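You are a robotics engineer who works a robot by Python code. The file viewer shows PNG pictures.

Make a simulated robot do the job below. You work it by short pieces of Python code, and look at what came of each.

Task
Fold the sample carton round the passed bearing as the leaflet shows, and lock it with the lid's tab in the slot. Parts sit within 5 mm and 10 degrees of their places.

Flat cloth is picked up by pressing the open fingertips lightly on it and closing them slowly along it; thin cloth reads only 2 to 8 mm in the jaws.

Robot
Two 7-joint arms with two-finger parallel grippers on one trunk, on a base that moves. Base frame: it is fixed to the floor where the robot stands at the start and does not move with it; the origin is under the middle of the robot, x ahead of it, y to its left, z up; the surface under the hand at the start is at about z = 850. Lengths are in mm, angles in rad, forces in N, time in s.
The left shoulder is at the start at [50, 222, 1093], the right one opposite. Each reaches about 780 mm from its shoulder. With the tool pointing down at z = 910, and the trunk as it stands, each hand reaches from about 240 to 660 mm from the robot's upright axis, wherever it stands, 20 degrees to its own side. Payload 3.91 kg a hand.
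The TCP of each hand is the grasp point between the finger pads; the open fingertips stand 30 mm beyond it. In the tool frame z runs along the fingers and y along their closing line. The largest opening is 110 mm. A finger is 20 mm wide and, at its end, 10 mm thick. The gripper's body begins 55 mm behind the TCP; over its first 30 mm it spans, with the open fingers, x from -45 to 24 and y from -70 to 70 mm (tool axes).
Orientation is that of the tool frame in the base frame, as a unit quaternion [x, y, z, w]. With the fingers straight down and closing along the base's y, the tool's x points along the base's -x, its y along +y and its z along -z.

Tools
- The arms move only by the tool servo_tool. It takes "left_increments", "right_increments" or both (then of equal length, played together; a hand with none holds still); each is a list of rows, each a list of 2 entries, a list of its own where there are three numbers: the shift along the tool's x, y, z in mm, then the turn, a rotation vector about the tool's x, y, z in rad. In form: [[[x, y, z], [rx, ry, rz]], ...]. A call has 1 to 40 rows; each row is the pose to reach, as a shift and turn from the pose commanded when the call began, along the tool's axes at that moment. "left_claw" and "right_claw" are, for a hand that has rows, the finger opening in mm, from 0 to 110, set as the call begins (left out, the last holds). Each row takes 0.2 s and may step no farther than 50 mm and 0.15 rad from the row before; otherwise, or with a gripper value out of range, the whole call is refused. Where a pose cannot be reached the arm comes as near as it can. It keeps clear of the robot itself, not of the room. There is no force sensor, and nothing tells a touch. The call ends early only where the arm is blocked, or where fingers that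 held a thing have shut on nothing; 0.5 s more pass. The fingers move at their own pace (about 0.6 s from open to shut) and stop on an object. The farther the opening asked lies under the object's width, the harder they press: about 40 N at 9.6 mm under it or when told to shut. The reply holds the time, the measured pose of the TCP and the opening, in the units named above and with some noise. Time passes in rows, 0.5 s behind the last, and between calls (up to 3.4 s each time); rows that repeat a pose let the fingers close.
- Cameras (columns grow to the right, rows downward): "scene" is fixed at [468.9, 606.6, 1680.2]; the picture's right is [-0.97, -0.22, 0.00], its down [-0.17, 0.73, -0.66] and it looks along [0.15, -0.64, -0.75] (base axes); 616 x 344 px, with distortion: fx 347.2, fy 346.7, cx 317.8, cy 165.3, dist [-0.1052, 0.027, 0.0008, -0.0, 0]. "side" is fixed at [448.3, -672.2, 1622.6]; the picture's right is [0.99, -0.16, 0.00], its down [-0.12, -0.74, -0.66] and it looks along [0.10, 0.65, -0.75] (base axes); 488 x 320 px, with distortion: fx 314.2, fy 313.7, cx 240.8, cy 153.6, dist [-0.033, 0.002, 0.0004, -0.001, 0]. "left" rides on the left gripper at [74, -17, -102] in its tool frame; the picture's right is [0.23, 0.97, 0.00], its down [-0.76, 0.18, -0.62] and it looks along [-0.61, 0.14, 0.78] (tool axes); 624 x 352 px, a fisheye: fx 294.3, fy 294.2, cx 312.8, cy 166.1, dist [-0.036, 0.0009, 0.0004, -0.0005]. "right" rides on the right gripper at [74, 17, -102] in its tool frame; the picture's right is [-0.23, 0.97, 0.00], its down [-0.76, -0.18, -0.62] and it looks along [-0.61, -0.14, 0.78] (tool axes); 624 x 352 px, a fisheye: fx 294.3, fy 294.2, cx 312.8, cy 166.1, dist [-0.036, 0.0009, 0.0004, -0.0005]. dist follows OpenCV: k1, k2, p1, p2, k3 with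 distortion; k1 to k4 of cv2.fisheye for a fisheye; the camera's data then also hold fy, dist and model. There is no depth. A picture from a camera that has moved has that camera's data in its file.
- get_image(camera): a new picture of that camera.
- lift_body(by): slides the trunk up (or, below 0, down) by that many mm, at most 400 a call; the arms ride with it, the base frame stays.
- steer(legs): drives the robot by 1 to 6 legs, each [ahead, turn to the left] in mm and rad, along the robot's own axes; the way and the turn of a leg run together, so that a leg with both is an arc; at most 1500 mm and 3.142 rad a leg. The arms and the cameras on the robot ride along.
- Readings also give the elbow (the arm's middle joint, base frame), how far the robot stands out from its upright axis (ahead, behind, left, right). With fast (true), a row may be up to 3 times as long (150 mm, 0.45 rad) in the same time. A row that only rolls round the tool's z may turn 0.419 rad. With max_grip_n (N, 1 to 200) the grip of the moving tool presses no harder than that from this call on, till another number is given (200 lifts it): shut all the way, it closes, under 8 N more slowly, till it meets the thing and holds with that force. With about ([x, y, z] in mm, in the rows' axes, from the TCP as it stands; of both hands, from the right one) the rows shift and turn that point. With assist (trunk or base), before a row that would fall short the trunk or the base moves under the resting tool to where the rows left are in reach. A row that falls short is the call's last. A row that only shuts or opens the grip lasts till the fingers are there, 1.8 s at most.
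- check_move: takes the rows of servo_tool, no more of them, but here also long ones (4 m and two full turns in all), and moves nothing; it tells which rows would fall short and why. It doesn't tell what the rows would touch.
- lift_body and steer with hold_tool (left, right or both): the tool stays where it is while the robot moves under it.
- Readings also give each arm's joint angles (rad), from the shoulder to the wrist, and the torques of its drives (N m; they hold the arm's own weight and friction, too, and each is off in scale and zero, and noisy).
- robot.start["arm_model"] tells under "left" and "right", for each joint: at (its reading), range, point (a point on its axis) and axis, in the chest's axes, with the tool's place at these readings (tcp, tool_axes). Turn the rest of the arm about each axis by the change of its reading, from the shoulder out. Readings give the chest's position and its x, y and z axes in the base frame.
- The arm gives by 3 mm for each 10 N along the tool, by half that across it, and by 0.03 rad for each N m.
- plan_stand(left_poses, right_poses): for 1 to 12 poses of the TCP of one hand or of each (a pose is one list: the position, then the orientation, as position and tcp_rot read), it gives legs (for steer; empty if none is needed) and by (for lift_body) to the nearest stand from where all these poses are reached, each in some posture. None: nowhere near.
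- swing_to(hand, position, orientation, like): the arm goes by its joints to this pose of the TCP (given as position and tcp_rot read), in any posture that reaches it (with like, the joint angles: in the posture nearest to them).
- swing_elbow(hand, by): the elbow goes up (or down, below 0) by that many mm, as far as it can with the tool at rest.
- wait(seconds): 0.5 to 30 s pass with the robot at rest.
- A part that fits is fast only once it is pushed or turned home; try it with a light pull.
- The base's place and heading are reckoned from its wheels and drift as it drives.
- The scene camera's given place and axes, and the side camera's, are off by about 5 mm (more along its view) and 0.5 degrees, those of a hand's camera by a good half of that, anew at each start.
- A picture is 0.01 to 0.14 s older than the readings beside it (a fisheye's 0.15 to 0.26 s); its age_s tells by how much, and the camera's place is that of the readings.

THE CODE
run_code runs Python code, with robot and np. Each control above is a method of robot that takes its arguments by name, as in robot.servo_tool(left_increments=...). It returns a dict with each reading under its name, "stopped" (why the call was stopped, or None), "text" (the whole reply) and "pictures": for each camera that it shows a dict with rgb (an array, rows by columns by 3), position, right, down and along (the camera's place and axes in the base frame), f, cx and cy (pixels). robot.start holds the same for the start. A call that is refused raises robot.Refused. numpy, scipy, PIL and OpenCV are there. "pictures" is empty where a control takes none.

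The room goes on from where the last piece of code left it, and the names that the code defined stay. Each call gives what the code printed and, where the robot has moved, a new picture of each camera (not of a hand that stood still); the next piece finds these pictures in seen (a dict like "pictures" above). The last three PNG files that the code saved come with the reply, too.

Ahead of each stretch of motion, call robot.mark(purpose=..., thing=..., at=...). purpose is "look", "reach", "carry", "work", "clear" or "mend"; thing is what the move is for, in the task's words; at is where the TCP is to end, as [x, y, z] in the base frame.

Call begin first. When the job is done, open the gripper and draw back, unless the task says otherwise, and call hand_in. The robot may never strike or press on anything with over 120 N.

Request:
begin()

```text
The code runs in /workdir/runs/start0.
t: 0.0
left_position: [359.4, 384.9, 1095.8]
left_tcp_rot: [-0.001, 1.0, -0.001, 0.001]
left_opening: 110.0
left_joint angles: [-0.044, 2.25, 0.195, 1.782, 2.26, -1.543, 0.288]
left_joint torques: [6.59, 6.9, 4.56, -2.75, -0.07, 0.04, -0.07]
left_elbow: [80.1, 450.4, 1279.5]
right_position: [355.1, -302.1, 1156.8]
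right_tcp_rot: [0.001, 1.0, -0.001, 0.0]
right_opening: 109.9
right_joint angles: [-0.236, 2.262, 0.691, 1.752, -0.831, 1.751, -2.56]
right_joint torques: [7.67, 5.95, 4.69, -4.43, 0.07, 0.02, -0.02]
right_elbow: [111.3, -442.7, 1281.0]
trunk travel left (down, up): [-335.0, 148.0]
robot x, y, heading: [2.3, 3.1, 0.001]
stands out: [404.0, 293.0, 522.0, 518.0]
chest position: [0.1, 0.5, 1092.5]
chest axes: [[1.0, 0.0, 0.0], [0.0, 1.0, 0.0], [0.0, 0.0, 1.0]]
at 0 s; pictures: scene, right, left, side
```

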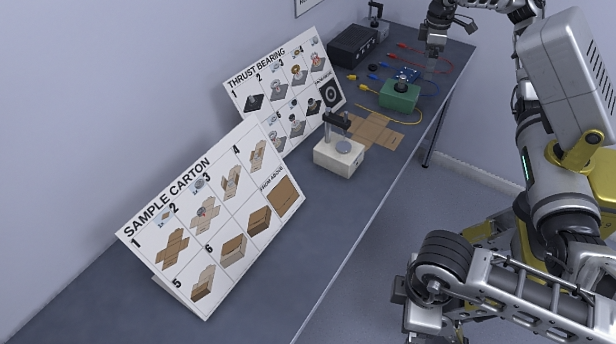

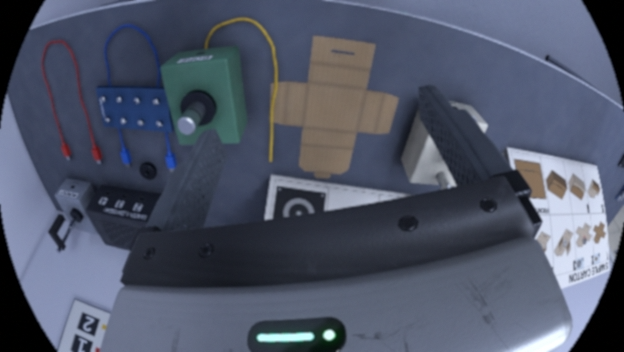

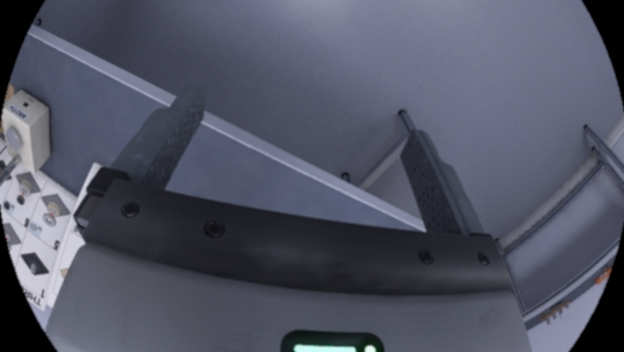

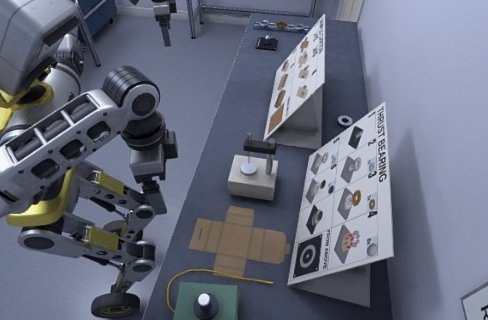

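```python
from PIL import Image
import cv2, json
print(robot.start.keys())
print(robot.start['text'])
print(json.dumps(robot.start['arm_model'], default=str))
P = robot.start['pictures']
for k,v in P.items():
    print(k, {a:(b if a!='rgb' else b.shape) for a,b in v.items()})
def crop(p, box, s, name):
    im = Image.fromarray(p['rgb'] if isinstance(p,dict) else p).crop(box)
    im = im.resize((int(im.width*s), int(im.height*s)), Image.BICUBIC)
    im.save(name)
crop(P['scene'], (105,105,315,330), 5, 'a.png')
crop(P['scene'], (215,0,480,190), 5, 'b.png')
crop(P['side'], (150,0,410,320), 4, 'c.png')
```

```text
dict_keys(['stopped', 'text', 't', 'left_position', 'left_tcp_rot', 'left_opening', 'left_joint angles', 'left_joint torques', 'left_elbow', 'right_position', 'right_tcp_rot', 'right_opening', 'right_joint angles', 'right_joint torques', 'right_elbow', 'trunk travel left (down, up)', 'robot x, y, heading', 'stands out', 'chest position', 'chest axes', 'pictures', 'arm_model'])
t: 0.0
left_position: [359.4, 384.9, 1095.8]
left_tcp_rot: [-0.001, 1.0, -0.001, 0.001]
left_opening: 110.0
left_joint angles: [-0.044, 2.25, 0.195, 1.782, 2.26, -1.543, 0.288]
left_joint torques: [6.59, 6.9, 4.56, -2.75, -0.07, 0.04, -0.07]
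left_elbow: [80.1, 450.4, 1279.5]
right_position: [355.1, -302.1, 1156.8]
right_tcp_rot: [0.001, 1.0, -0.001, 0.0]
right_opening: 109.9
right_joint angles: [-0.236, 2.262, 0.691, 1.752, -0.831, 1.751, -2.56]
right_joint torques: [7.67, 5.95, 4.69, -4.43, 0.07, 0.02, -0.02]
right_elbow: [111.3, -442.7, 1281.0]
trunk travel left (down, up): [-335.0, 148.0]
robot x, y, heading: [2.3, 3.1, 0.001]
stands out: [404.0, 293.0, 522.0, 518.0]
chest position: [0.1, 0.5, 1092.5]
chest axes: [[1.0, 0.0, 0.0], [0.0, 1.0, 0.0], [0.0, 0.0, 1.0]]
{"left": {"at": [-0.04433, 2.2499, 0.19478, 1.78198, 2.25985, -1.54252, 0.28763], "range": [[-1.15192, 2.96706], [-0.40143, 2.56563], [-2.56563, 2.56563], [0.03491, 2.51327], [-2.86234, 2.86234], [-2.00713, 2.00713], [-3.00197, 3.00197]], "point": [[50.0, 157.8, 0.0], [50.0, 222.2, 0.0], [52.5, 291.7, 56.0], [78.0, 451.4, 188.9], [171.1, 440.1, 199.1], [358.9, 384.9, 193.8], [359.0, 384.9, 138.8]], "axis": [[0.0, -1.0, 0.0], [0.999, 0.0, -0.0444], [-0.0279, -0.7781, -0.6275], [0.1594, 0.6163, -0.7712], [-0.959, 0.282, 0.0271], [-0.2821, -0.9594, -0.0005], [-0.0012, -0.0002, 1.0]], "slides": [false, false, false, false, false, false, false], "tcp": [359.2, 384.9, 3.8], "tool_axes": [[-1.0, -0.0016, -0.0012], [-0.0016, 1.0, 0.0002], [0.0012, 0.0002, -1.0]]}, "right": {"at": [-0.23562, 2.2623, 0.69028, 1.75301, -0.8306, 1.75126, -2.56075], "range": [[-1.15192, 2.96706], [-0.40143, 2.56563], [-2.56563, 2.56563], [0.03491, 2.51327], [-2.86234, 2.86234], [-2.00713, 2.00713], [-3.00197, 3.00197]], "point": [[50.0, -157.8, 0.0], [50.0, -222.2, 0.0], [63.3, -291.0, 55.4], [111.6, -443.4, 190.5], [193.5, -407.4, 220.3], [354.6, -301.8, 255.5], [354.7, -301.8, 200.5]], "axis": [[0.0, -1.0, 0.0], [-0.9724, 0.0, 0.2334], [0.1488, -0.7703, 0.6201], [-0.4806,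 0.4917, 0.7261], [0.8229, 0.5389, 0.1797], [-0.5478, 0.8366, -0.0002], [0.0003, -0.0001, -1.0]], "slides": [false, false, false, false, false, false, false], "tcp": [354.7, -301.8, 65.5], "tool_axes": [[-1.0, 0.001, -0.0003], [0.001, 1.0, -0.0001], [0.0003, -0.0001, -1.0]]}}
scene {'position': array([ 468.9,  606.6, 1680.2]), 'right': array([-0.9745, -0.2245,  0.    ]), 'down': array([-0.1693,  0.7347, -0.6569]), 'along': array([ 0.1475, -0.6401, -0.754 ]), 'f': 347.2, 'cx': 317.8, 'cy': 165.3, 'fy': 346.7, 'dist': array([-0.1052,  0.027 ,  0.0008, -0.    ,  0.    ]), 'model': 'radial', 'age_s': 0.022, 'rgb': (344, 616, 3)}
right {'position': array([ 280.1, -285.7, 1261.6]), 'right': array([ 0.2285,  0.9735, -0.0014]), 'down': array([ 0.7619, -0.1779,  0.6226]), 'along': array([ 0.606 , -0.1433, -0.7825]), 'f': 294.3, 'cx': 312.8, 'cy': 166.1, 'fy': 294.2, 'dist': array([-0.036 ,  0.0009,  0.0004, -0.0005]), 'model': 'fisheye', 'age_s': 0.217, 'rgb': (352, 624, 3)}
left {'position': array([ 284.9,  368.6, 1196.5]), 'right': array([-0.2273,  0.9739,  0.0016]), 'down': array([0.7603, 0.1764, 0.6251]), 'along': array([ 0.6084,  0.1432, -0.7806]), 'f': 294.3, 'cx': 312.8, 'cy': 166.1, 'fy': 294.2, 'dist': array([-0.036 ,  0.0009,  0.0004, -0.0005]), 'model': 'fisheye', 'age_s': 0.172, 'rgb': (352, 624, 3)}
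side {'position': array([ 448.3, -672.2, 1622.6]), 'right': array([ 0.9876, -0.1568,  0.    ]), 'down': array([-0.1182, -0.7444, -0.6572]), 'along': array([ 0.1031,  0.6491, -0.7537]), 'f': 314.2, 'cx': 240.8, 'cy': 153.6, 'fy': 313.7, 'dist': array([-0.033 ,  0.002 ,  0.0004, -0.001 ,  0.    ]), 'model': 'radial', 'age_s': 0.036, 'rgb': (320, 488, 3)}
at 0 s; pictures: a.png, b.png, c.png
```

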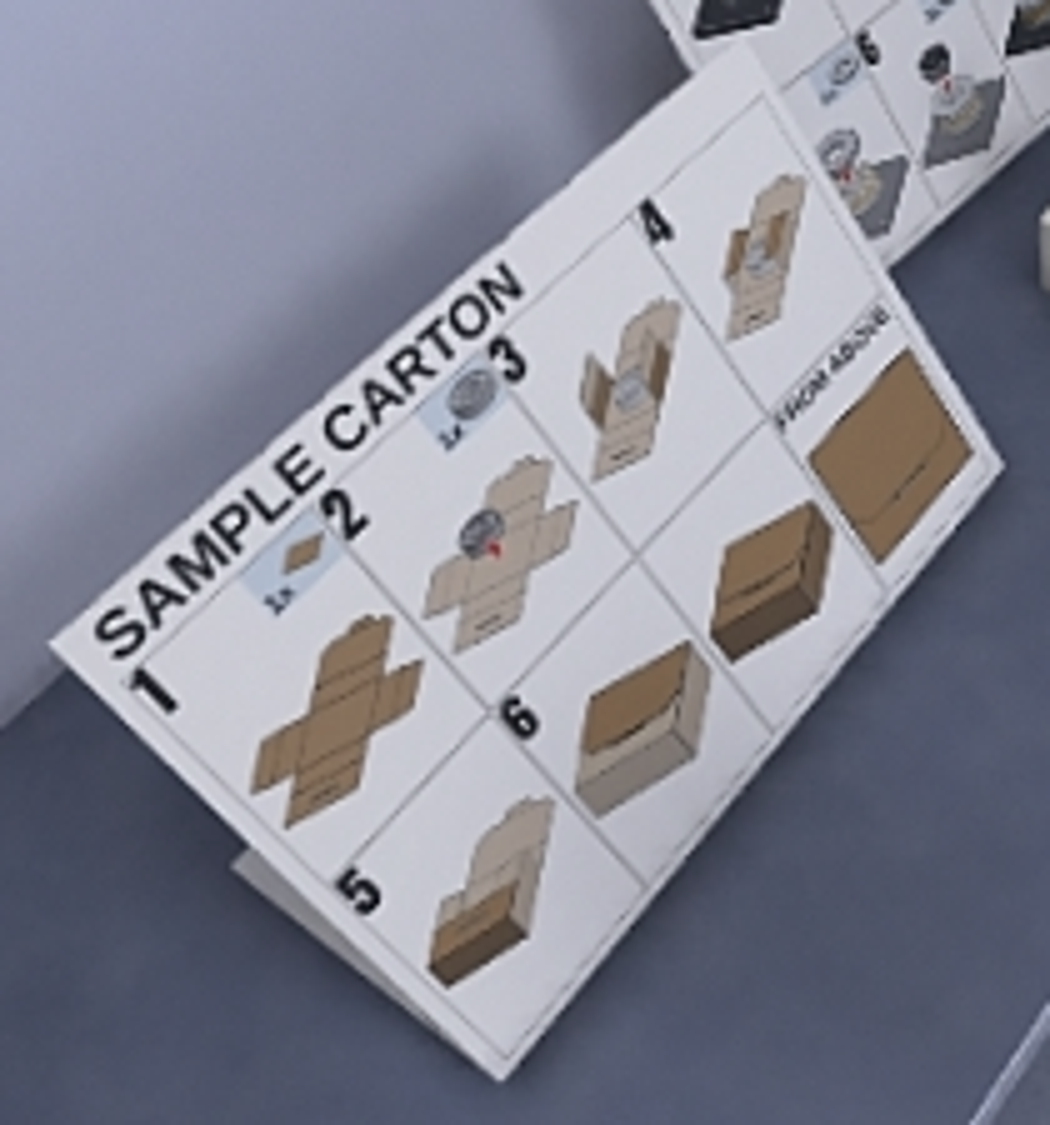

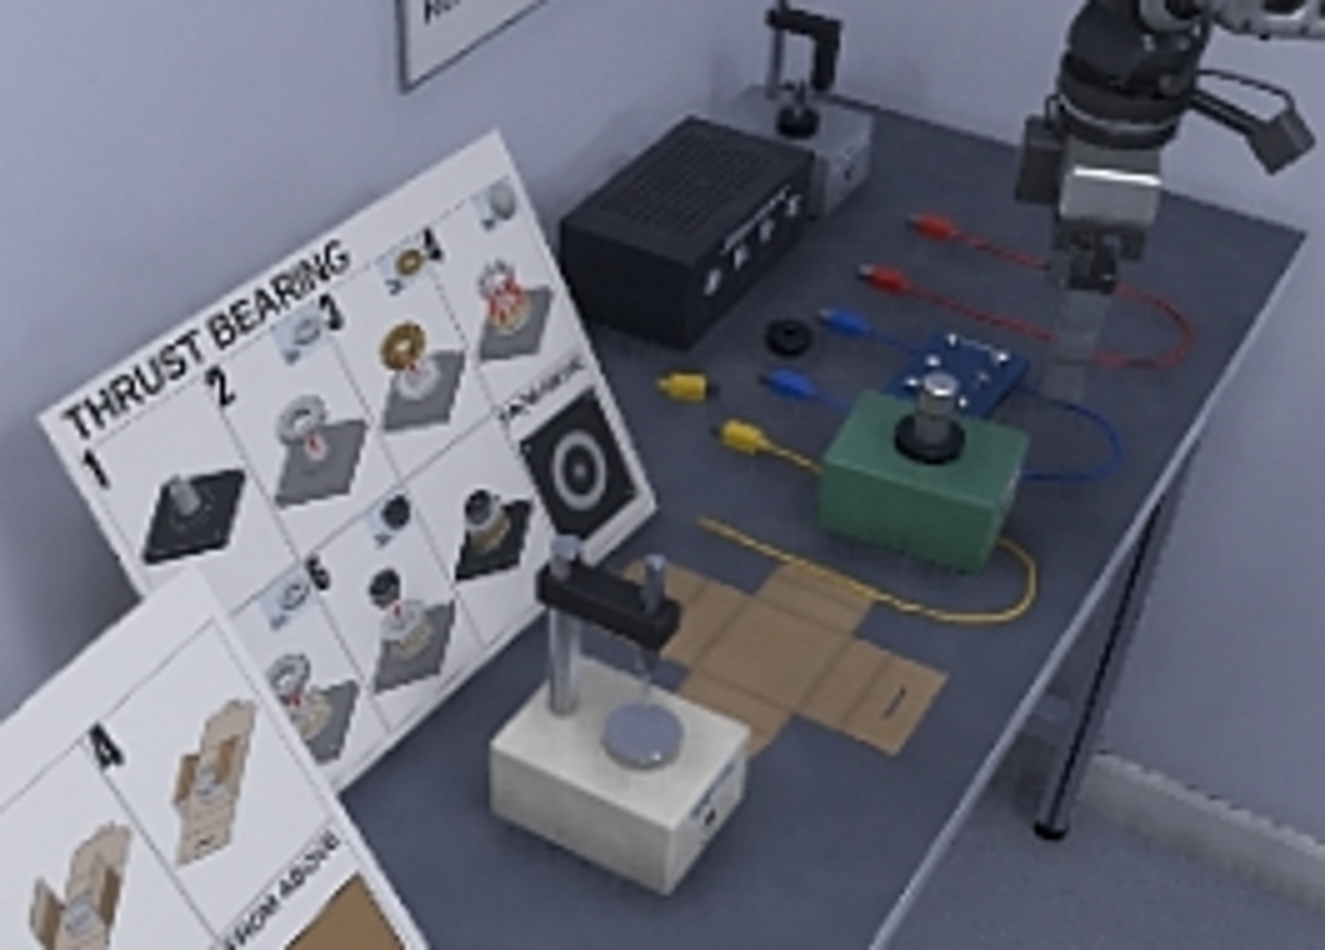

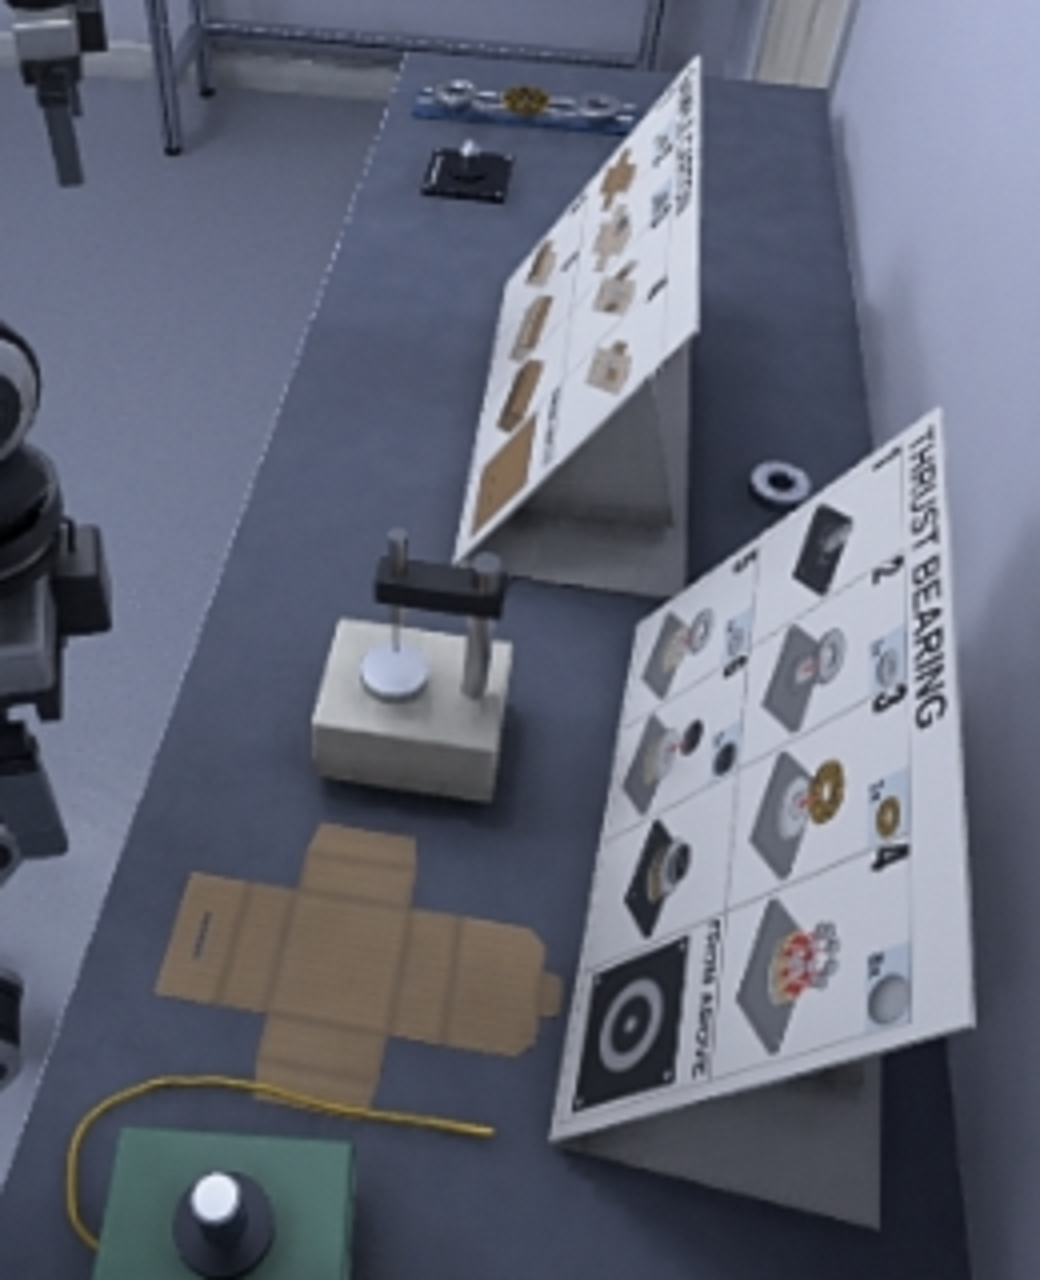

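```python
import time
def getp(cam):
    r = robot.get_image(camera=cam)
    return r['pictures'][cam]
def avg(cam, n=8):
    ps=[getp(cam) for i in range(n)]
    p=dict(ps[-1]); p['rgb']=np.clip(np.mean([q['rgb'].astype(float) for q in ps],0)+.5,0,255).astype(np.uint8)
    for k in ['position','right','down','along']:
        p[k]=np.mean([q[k] for q in ps],0)
    return p
r=robot.get_image(camera='scene'); print(r['text'])
A={c:avg(c) for c in ['scene','side','right','left']}
r=robot.get_image(camera='scene'); print(r['text'])
def K(p): return np.array([[p['f'],0,p['cx']],[0,p['fy'],p['cy']],[0,0,1.]])
def Rc(p): 
    M=np.array([p['right'],p['down'],p['along']]); u,s,vt=np.linalg.svd(M); return u@vt
def proj(p,X):
    X=np.asarray(X,float); sh=X.shape[:-1]
    c=(X.reshape(-1,3)-p['position'])@Rc(p).T
    d=p['dist']
    if p['model']=='fisheye':
        r=np.hypot(c[:,0],c[:,1]); th=np.arctan2(r,c[:,2])
        td=th*(1+d[0]*th**2+d[1]*th**4+d[2]*th**6+d[3]*th**8)
        x=c[:,0]/np.maximum(r,1e-9)*td; y=c[:,1]/np.maximum(r,1e-9)*td
    else:
        a=c[:,0]/c[:,2]; b=c[:,1]/c[:,2]; r2=a*a+b*b
        k=1+d[0]*r2+d[1]*r2**2+d[4]*r2**3
        x=a*k+2*d[2]*a*b+d[3]*(r2+2*a*a); y=b*k+d[2]*(r2+2*b*b)+2*d[3]*a*b
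    return np.stack([p['f']*x+p['cx'],p['fy']*y+p['cy']],-1).reshape(sh+(2,))
def ray(p,uv):
    uv=np.asarray(uv,float).reshape(-1,1,2)
    if p['model']=='fisheye': n=cv2.fisheye.undistortPoints(uv,K(p),np.array(p['dist'],float))
    else: n=cv2.undistortPointsIter(uv,K(p),np.array(p['dist'],float),None,None,(3,100,1e-9))
    n=n.reshape(-1,2); v=np.c_[n,np.ones(len(n))]@Rc(p)
    return v/np.linalg.norm(v,axis=1,keepdims=True)
def onz(p,uv,z):
    v=ray(p,uv); t=(z-p['position'][2])/v[:,2]
    return np.squeeze(p['position']+v*t[:,None])
def tri(obs):
    M=np.zeros((3,3)); b=np.zeros(3)
    for p,uv in obs:
        v=ray(p,uv)[0]; Q=np.eye(3)-np.outer(v,v); M+=Q; b+=Q@p['position']
    X=np.linalg.solve(M,b)
    return X,[np.round(proj(p,X)-uv,2) for p,uv in obs]
def plane_view(p,O,ex,ey,w,h,s):
    u,v=np.meshgrid(np.arange(int(w*s))/s,np.arange(int(h*s))/s)
    X=np.array(O,float)+u[...,None]*np.array(ex,float)+v[...,None]*np.array(ey,float)
    m=proj(p,X).astype(np.float32)
    return cv2.remap(p['rgb'],m[...,0],m[...,1],cv2.INTER_CUBIC)
def top(p,x0,x1,y0,y1,z,s,grid=50):
    # picture up = +x, picture left = +y
    im=plane_view(p,[x1,y1,z],[0,-1,0],[-1,0,0],y1-y0,x1-x0,s).copy()
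    if grid:
        for x in np.arange(np.ceil(x0/grid)*grid,x1+1,grid):
            cv2.putText(im,str(int(x)),(2,int((x1-x)*s)+4),0,0.4,(0,255,0),1)
            for y in np.arange(np.ceil(y0/grid)*grid,y1+1,grid):
                cv2.drawMarker(im,(int(round((y1-y)*s)),int(round((x1-x)*s))),(0,255,0),cv2.MARKER_CROSS,5,1)
        for y in np.arange(np.ceil(y0/grid)*grid,y1+1,grid):
            cv2.putText(im,str(int(y)),(int((y1-y)*s)-14,12),0,0.4,(0,255,0),1)
    return im
def save(im,n): Image.fromarray(im).save(n)
# leaflet rectified
src=np.float32([[105+48/5,105+642/5],[105+748/5,105+38/5],[105+1003/5,105+465/5],[105+500/5,105+1082/5]])-0.5
H=cv2.getPerspectiveTransform(src,np.float32([[0,0],[1500,0],[1500,950],[0,950]]))
save(cv2.warpPerspective(A['scene']['rgb'],H,(1500,950),flags=cv2.INTER_CUBIC),'a.png')
save(top(A['side'],250,950,-550,900,850,1.1),'b.png')
crop(A['right'],(160,0,520,230),4,'c.png')
```

```text
taken
taken
at 0 s; pictures: a.png, b.png, c.png
```

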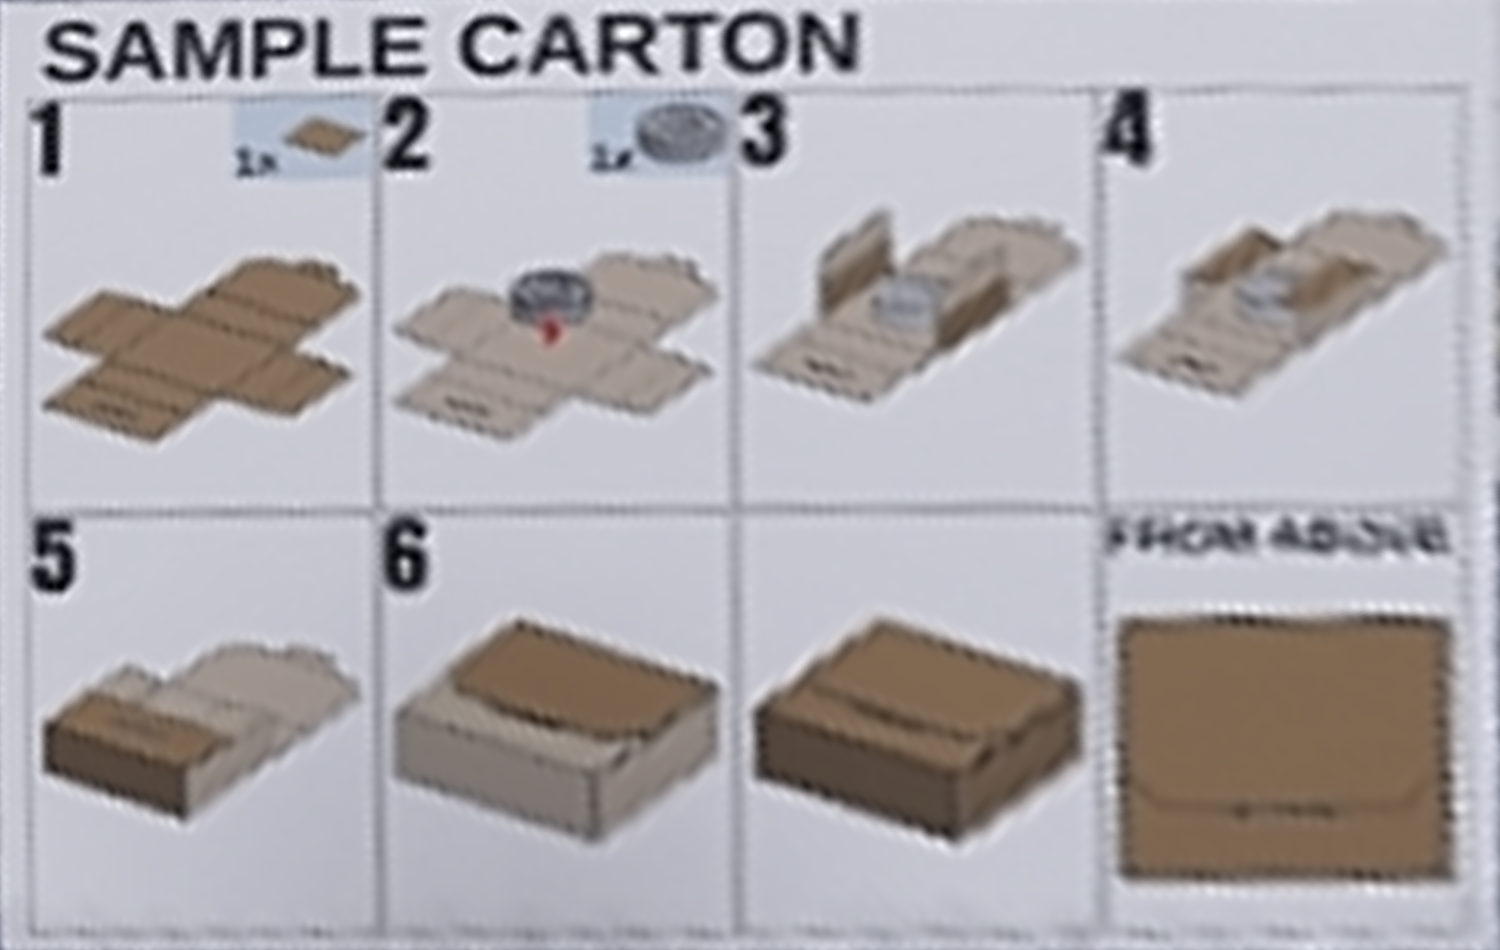

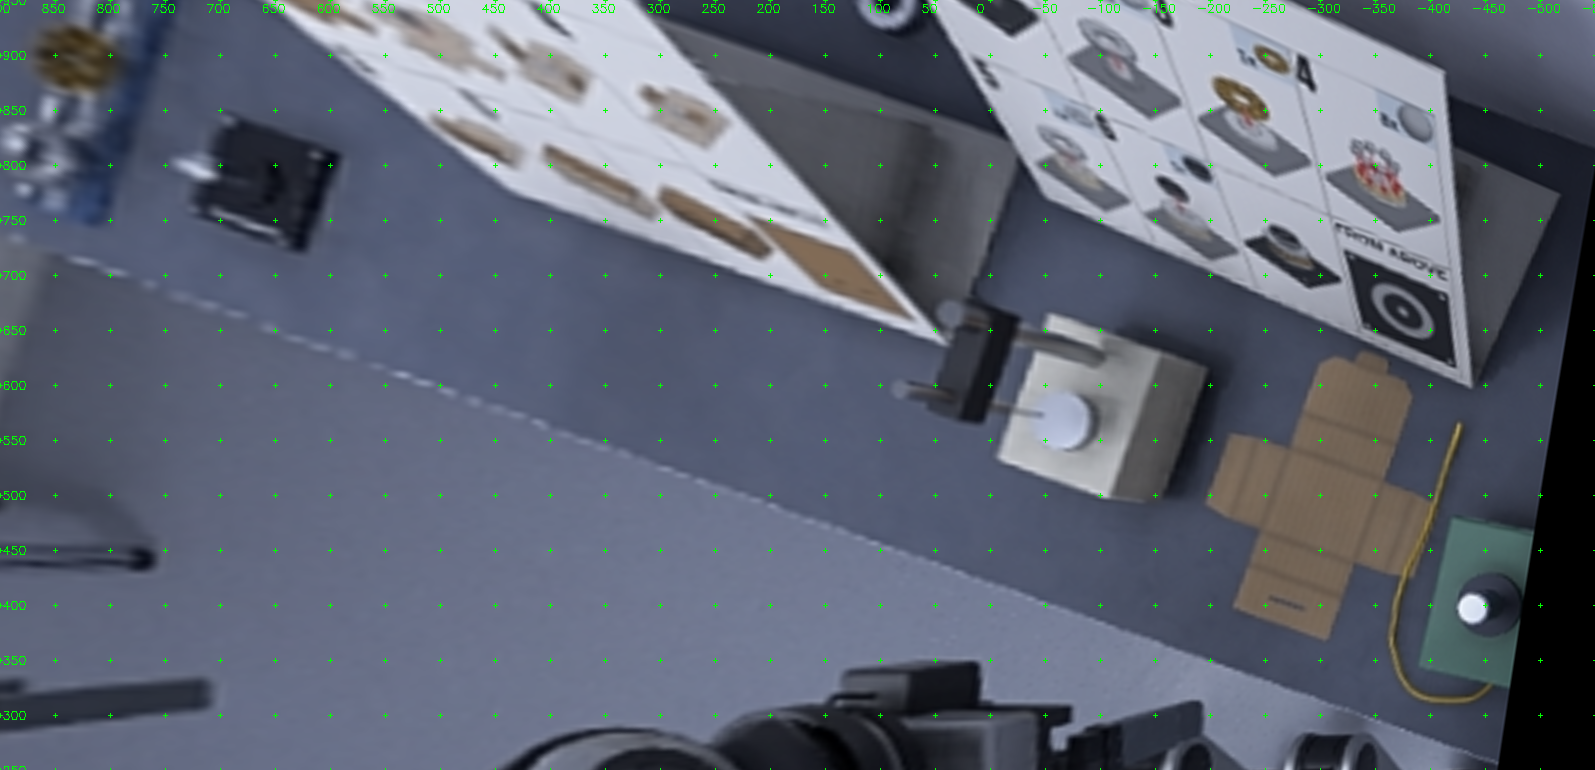

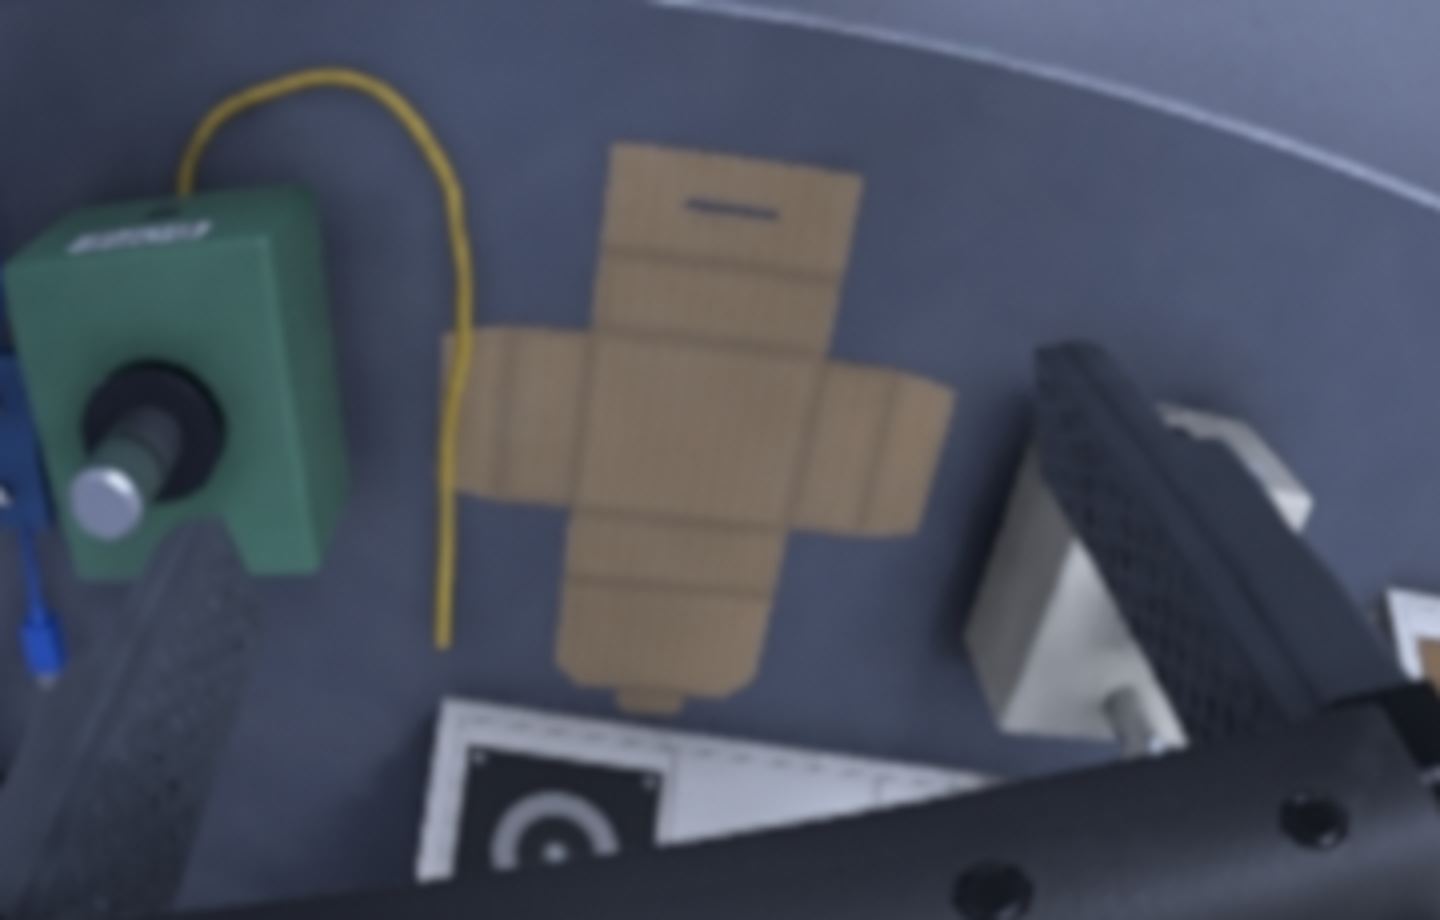

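```python
A['side']=avg('side',16); A['scene']=avg('scene',16)
def cropa(p,box,s):
    im = Image.fromarray(p['rgb'] if isinstance(p,dict) else p).crop(box)
    return np.array(im.resize((int(im.width*s), int(im.height*s)), Image.BICUBIC))
save(np.hstack([cropa(A['side'],(325,100,365,140),16),cropa(A['side'],(245,5,325,69),10)]),'a.png')
crop(A['side'],(0,0,488,320),3,'b.png')
crop(A['scene'],(0,0,616,344),2.5,'c.png')
print(onz(A['side'],(344.5,120.5),865))
```

```text
[939.23544686  76.55314648 865.        ]
at 0 s; pictures: a.png, b.png, c.png
```

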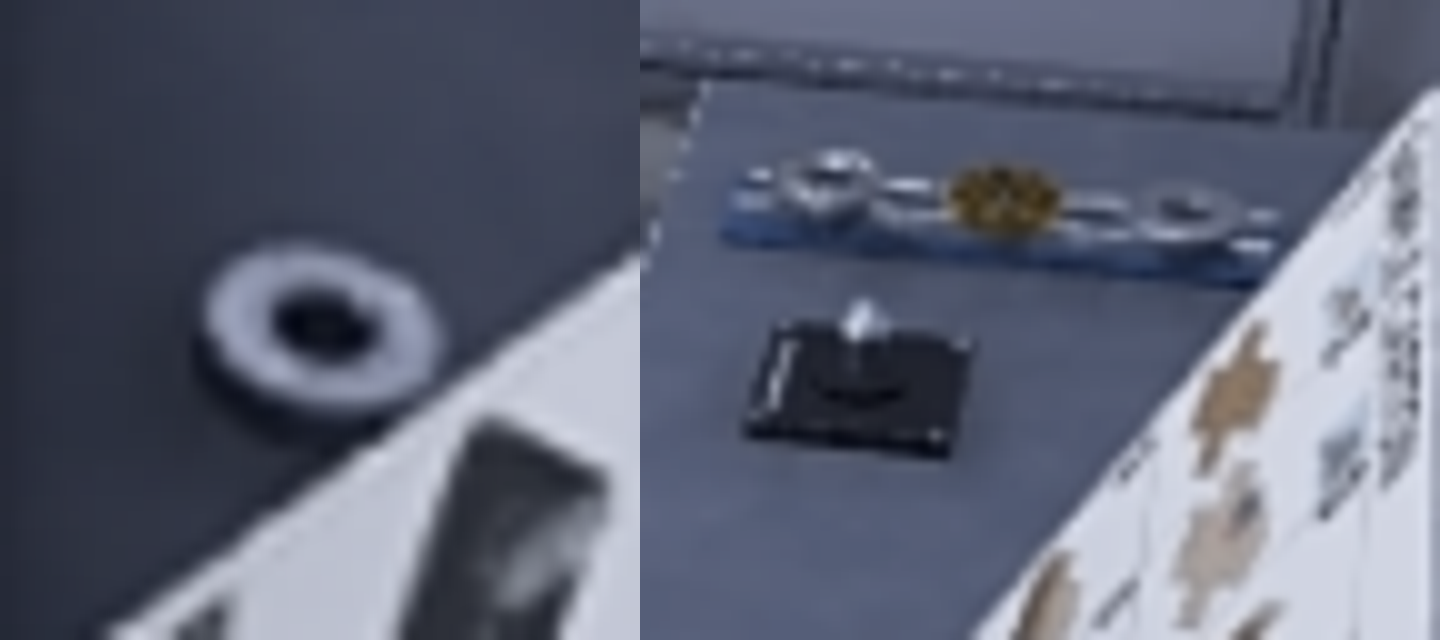

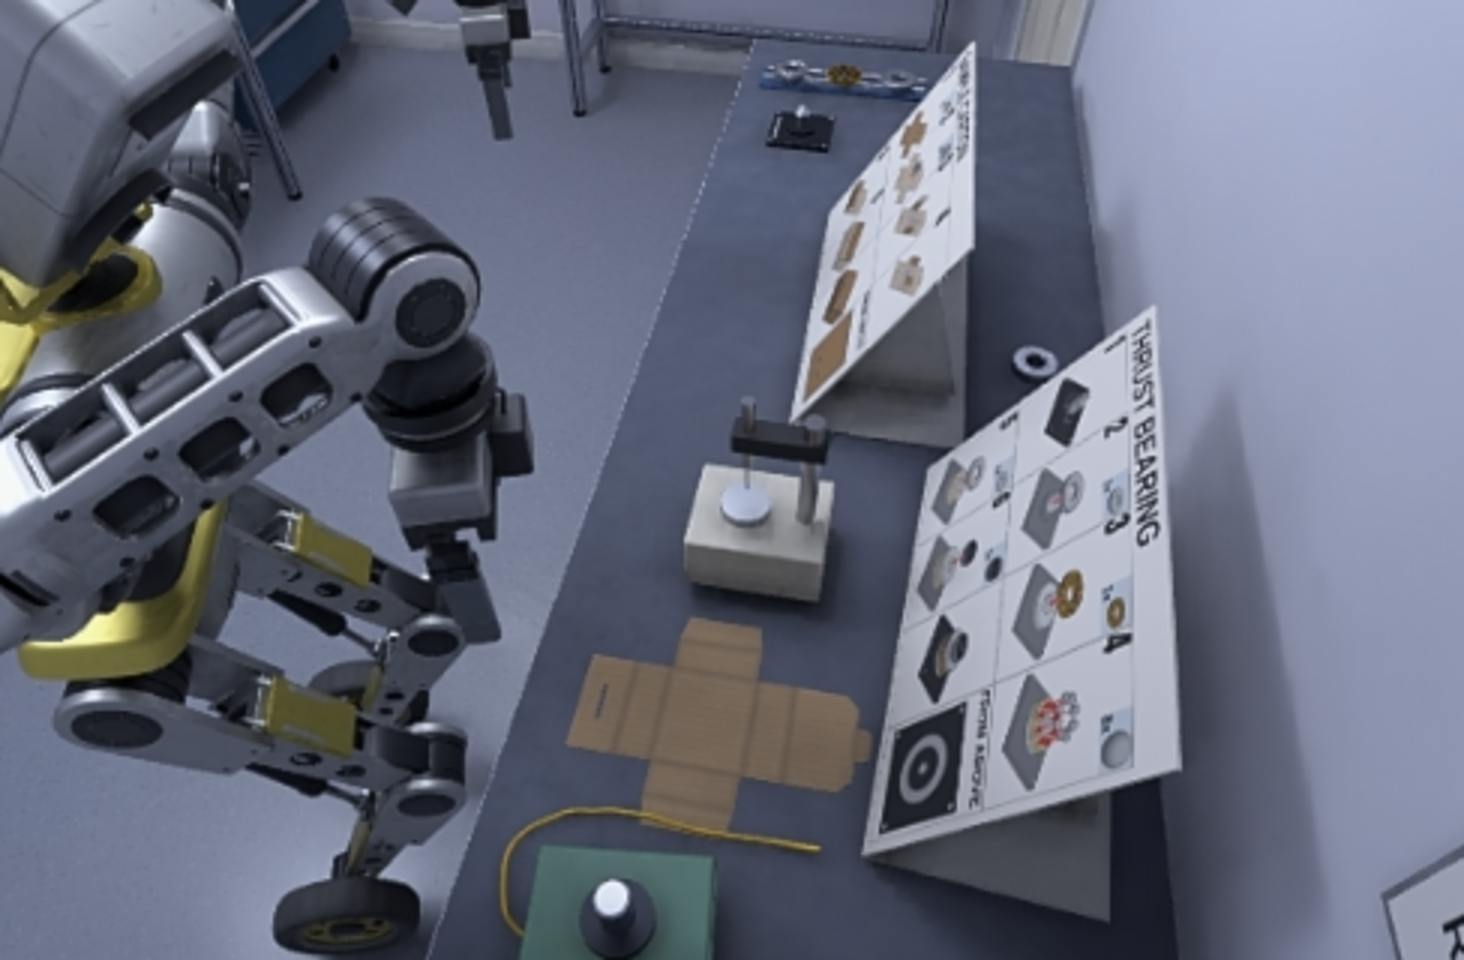

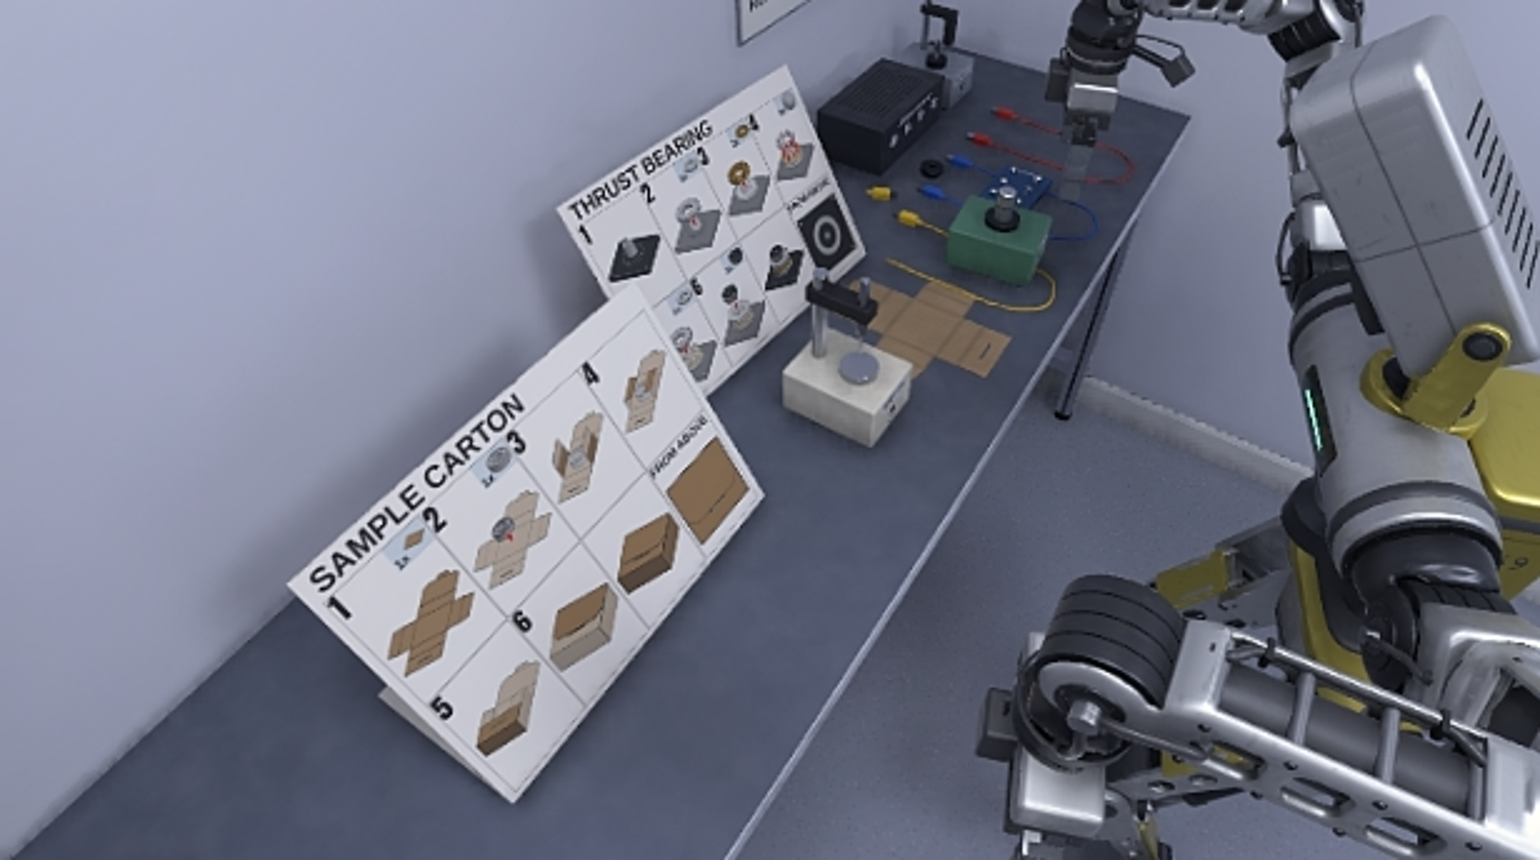

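```python
A['right']=avg('right',16)
TH=np.radians(-19.5)
def setT(th):
    global TH,U,V,RT
    TH=th; U=np.array([np.cos(TH),np.sin(TH),0]); V=np.array([-np.sin(TH),np.cos(TH),0]); RT=np.array([U,V,[0,0,1]]).T
setT(TH)
def T2B(X): return np.asarray(X,float)@RT.T
def B2T(X): return np.asarray(X,float)@RT
def topT(p,u0,u1,v0,v1,z,s,grid=50,gain=1.0):
    im=plane_view(p,T2B([u1,v1,z]),-V,-U,v1-v0,u1-u0,s)
    im=np.clip(im.astype(float)*gain,0,255).astype(np.uint8)
    if grid:
        for x in np.arange(np.ceil(u0/grid)*grid,u1+1,grid):
            cv2.putText(im,str(int(x)),(2,int((u1-x)*s)+4),0,0.4,(0,255,0),1)
            for y in np.arange(np.ceil(v0/grid)*grid,v1+1,grid):
                cv2.drawMarker(im,(int(round((v1-y)*s)),int(round((u1-x)*s))),(0,255,0),cv2.MARKER_CROSS,5,1)
        for y in np.arange(np.ceil(v0/grid)*grid,v1+1,grid):
            cv2.putText(im,str(int(y)),(int((v1-y)*s)-14,12),0,0.4,(0,255,0),1)
    return im
save(topT(A['side'],380,740,-300,40,850,3,20,1.4),'a.png')
save(topT(A['right'],380,740,-300,40,850,3,20,1.4),'b.png')
save(topT(A['scene'],380,740,-300,40,850,3,20,1.4),'c.png')
```

```text
at 0 s; pictures: a.png, b.png, c.png
```

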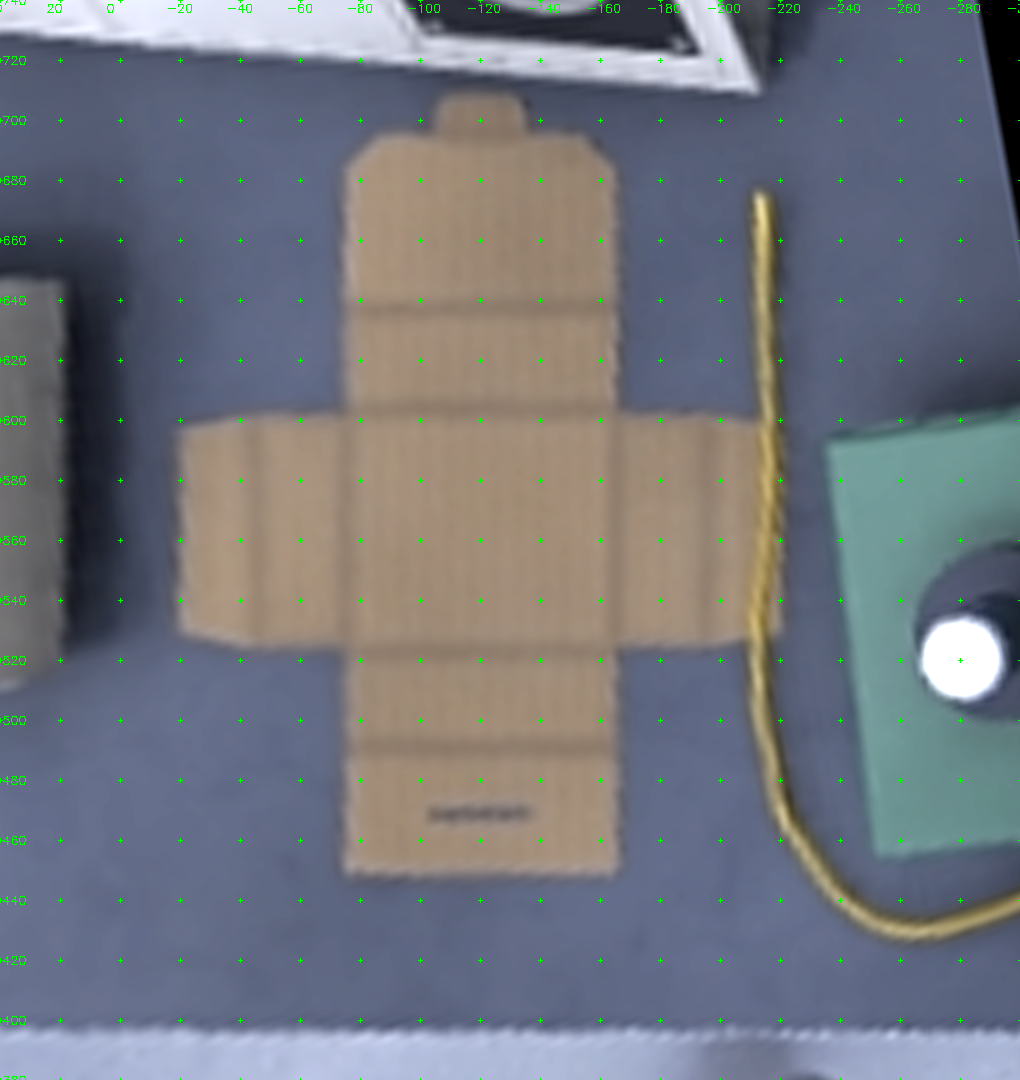

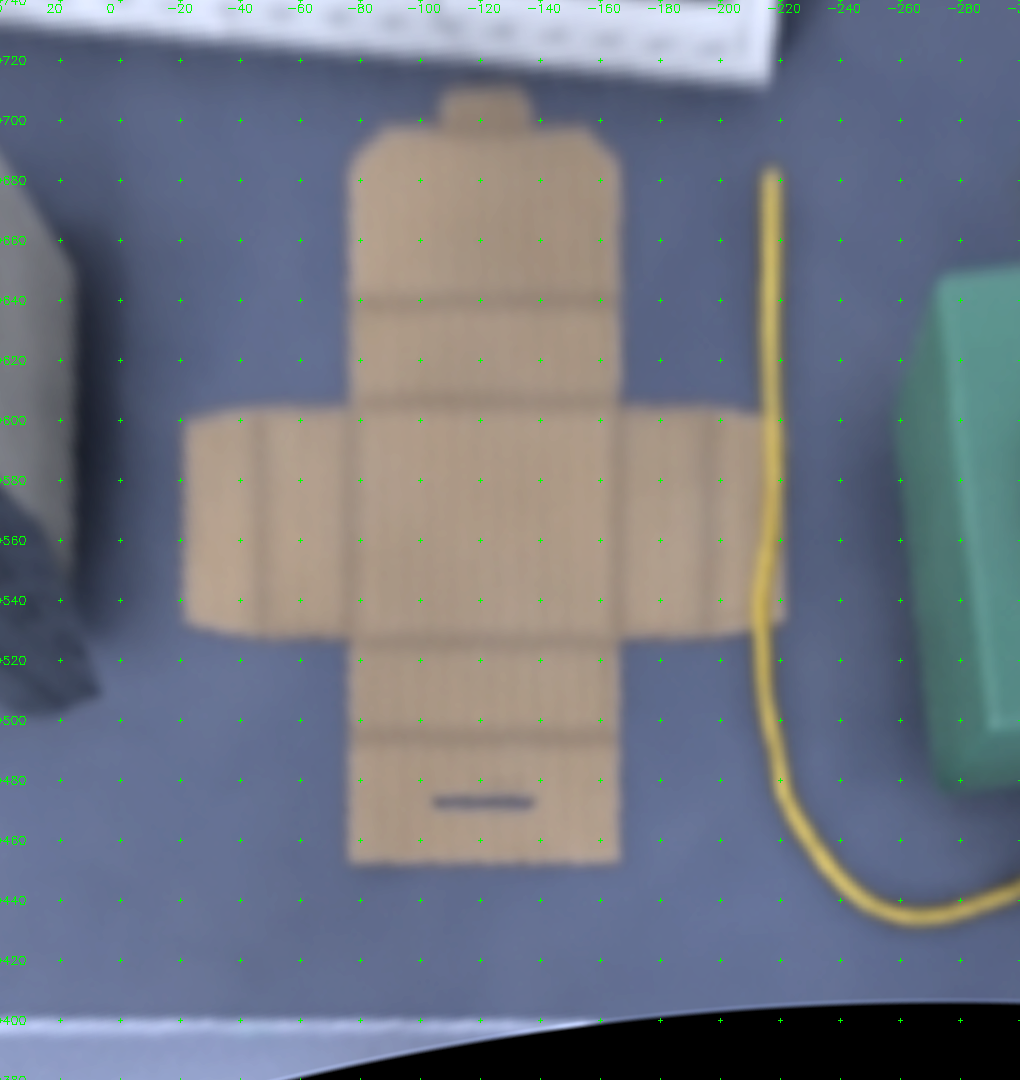

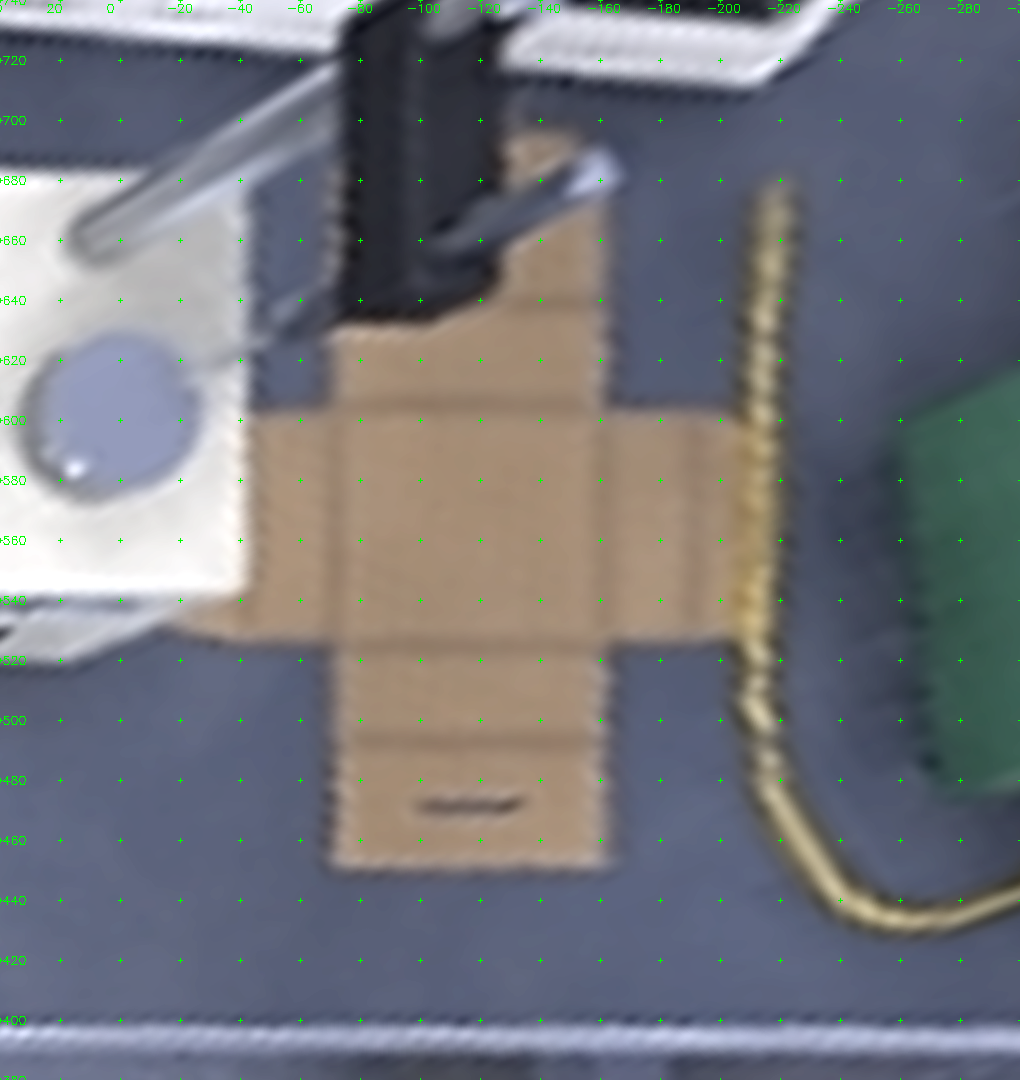

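```python
np.set_printoptions(precision=1,suppress=True,linewidth=150)
S=A['scene'];D=A['side']
def s_(x,y): return ((x+.5)/2.5-.5,(y+.5)/2.5-.5)
def d_(x,y): return ((x+.5)/3-.5,(y+.5)/3-.5)
pts={'SC top right':((637,281),(974,248)),'SC top left':((287,583),(974,42)),'SC bot right':((765,494),(790,419)),'SC bot left':((513,803),(829,211)),
'TB top left':((557,206),(1155,305)),'TB top right':((786,64),(1181,769)),'TB bot right':((866,256),(863,855)),
'gauge post top':((821,273),(815,424)),'gauge pin top':((865,281),(748,402)),'white top FL':((873,414),(705,464)),'white top BL':((783,370),(835,481)),'white top FR':((912,364),(685,538)),
'green top FL':((1035,257),(541,846)),'green top BL':((947,232),(716,857)),'spindle':((1007,190),(612,897))}
for k,(a,b) in pts.items():
    X,e=tri([(S,s_(*a)),(D,d_(*b))]); print(k,B2T(X),e)
for k,b in {'SC foot back right':(964,447),'TB bot left':(928,468),'TB foot back right':(1109,921),'table back':(1160,790),'table back2':(1072,67),'table FL':(754,40),'table back3':(1100,300)}.items():
    print(k,B2T(onz(D,d_(*b),850)))
for k,a in {'SC foot back left':(378,693),'table FR':(1191,117),'table back':(10,857)}.items():
    print(k,B2T(onz(S,s_(*a),850)))
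for uv in [(325+325/16-.5,100+328/16-.5),(325+203/16-.5,100+310/16-.5),(325+443/16-.5,100+345/16-.5),(325+310/16-.5,100+243/16-.5),(325+335/16-.5,100+413/16-.5)]:
    print(B2T(onz(D,uv,865)))
print('wheel',onz(D,d_(345,915),100))
print(B2T([2.3,3.1,0]))
crop(A['left'],(0,0,624,352),2.4,'a.png')
crop(A['right'],(0,0,624,352),2.4,'b.png')
```

```text
SC top right [ 739.5  245.1 1111.5] [array([-0.9, -0.5]), array([-0.9,  0.4])]
SC top left [ 740.4  665.1 1112.4] [array([0.5, 0.3]), array([ 0.2, -0.2])]
SC bot right [587.5 247.5 858.4] [array([-0.1, -0. ]), array([-0.1,  0. ])]
SC bot left [587.7 665.8 855. ] [array([0.6, 0.2]), array([ 0.3, -0.1])]
TB top left [ 894.5  193.9 1112.9] [array([0.1, 0.1]), array([ 0.1, -0.1])]
TB top right [ 862.2 -225.4 1110.6] [array([-0.1, -0.1]), array([-0.3,  0.1])]
TB bot right [ 710.5 -211.6  846.7] [array([-0.1, -0. ]), array([-0.2,  0. ])]
gauge post top [ 624.6   67.  1045.6] [array([0.4, 0.1]), array([ 0.4, -0.1])]
gauge pin top [ 567.4   68.  1060.5] [array([0.5, 0.2]), array([ 0.6, -0.1])]
white top FL [518.9 116.9 915.3] [array([0.6, 0.1]), array([ 0.6, -0.1])]
white top BL [646.9 115.8 917.7] [array([0., 0.]), array([ 0., -0.])]
white top FR [518.1  21.8 917.9] [array([0.3, 0.1]), array([ 0.3, -0. ])]
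green top FL [ 470.9 -270.2  910. ] [array([0.3, 0. ]), array([ 0.5, -0.1])]
green top BL [ 600.8 -253.9  909.8] [array([0.5, 0.1]), array([ 0.8, -0.1])]
spindle [ 542.6 -311.8  971.8] [array([0.5, 0. ]), array([ 0.8, -0.1])]
SC foot back right [782.2 248.3 850. ]
TB bot left [744.1 210.  850. ]
TB foot back right [ 902.4 -229.6  850. ]
table back [ 952.8 -115.5  850. ]
table back2 [ 957.  1190.6  850. ]
table FL [ 395.  1184.4  850. ]
table back3 [952.1 539.8 850. ]
SC foot back left [783.8 664.  850. ]
table FR [ 396.1 -919.   850. ]
table back [953.1 977.2 850. ]
[861.  388.6 865. ]
[834.3 389.5 865. ]
[886.7 387.8 865. ]
[858.6 416.7 865. ]
[862.2 361.1 865. ]
wheel [ -55.4 -175.8  100. ]
[1.1 3.7 0. ]
at 0 s; pictures: a.png, b.png
```

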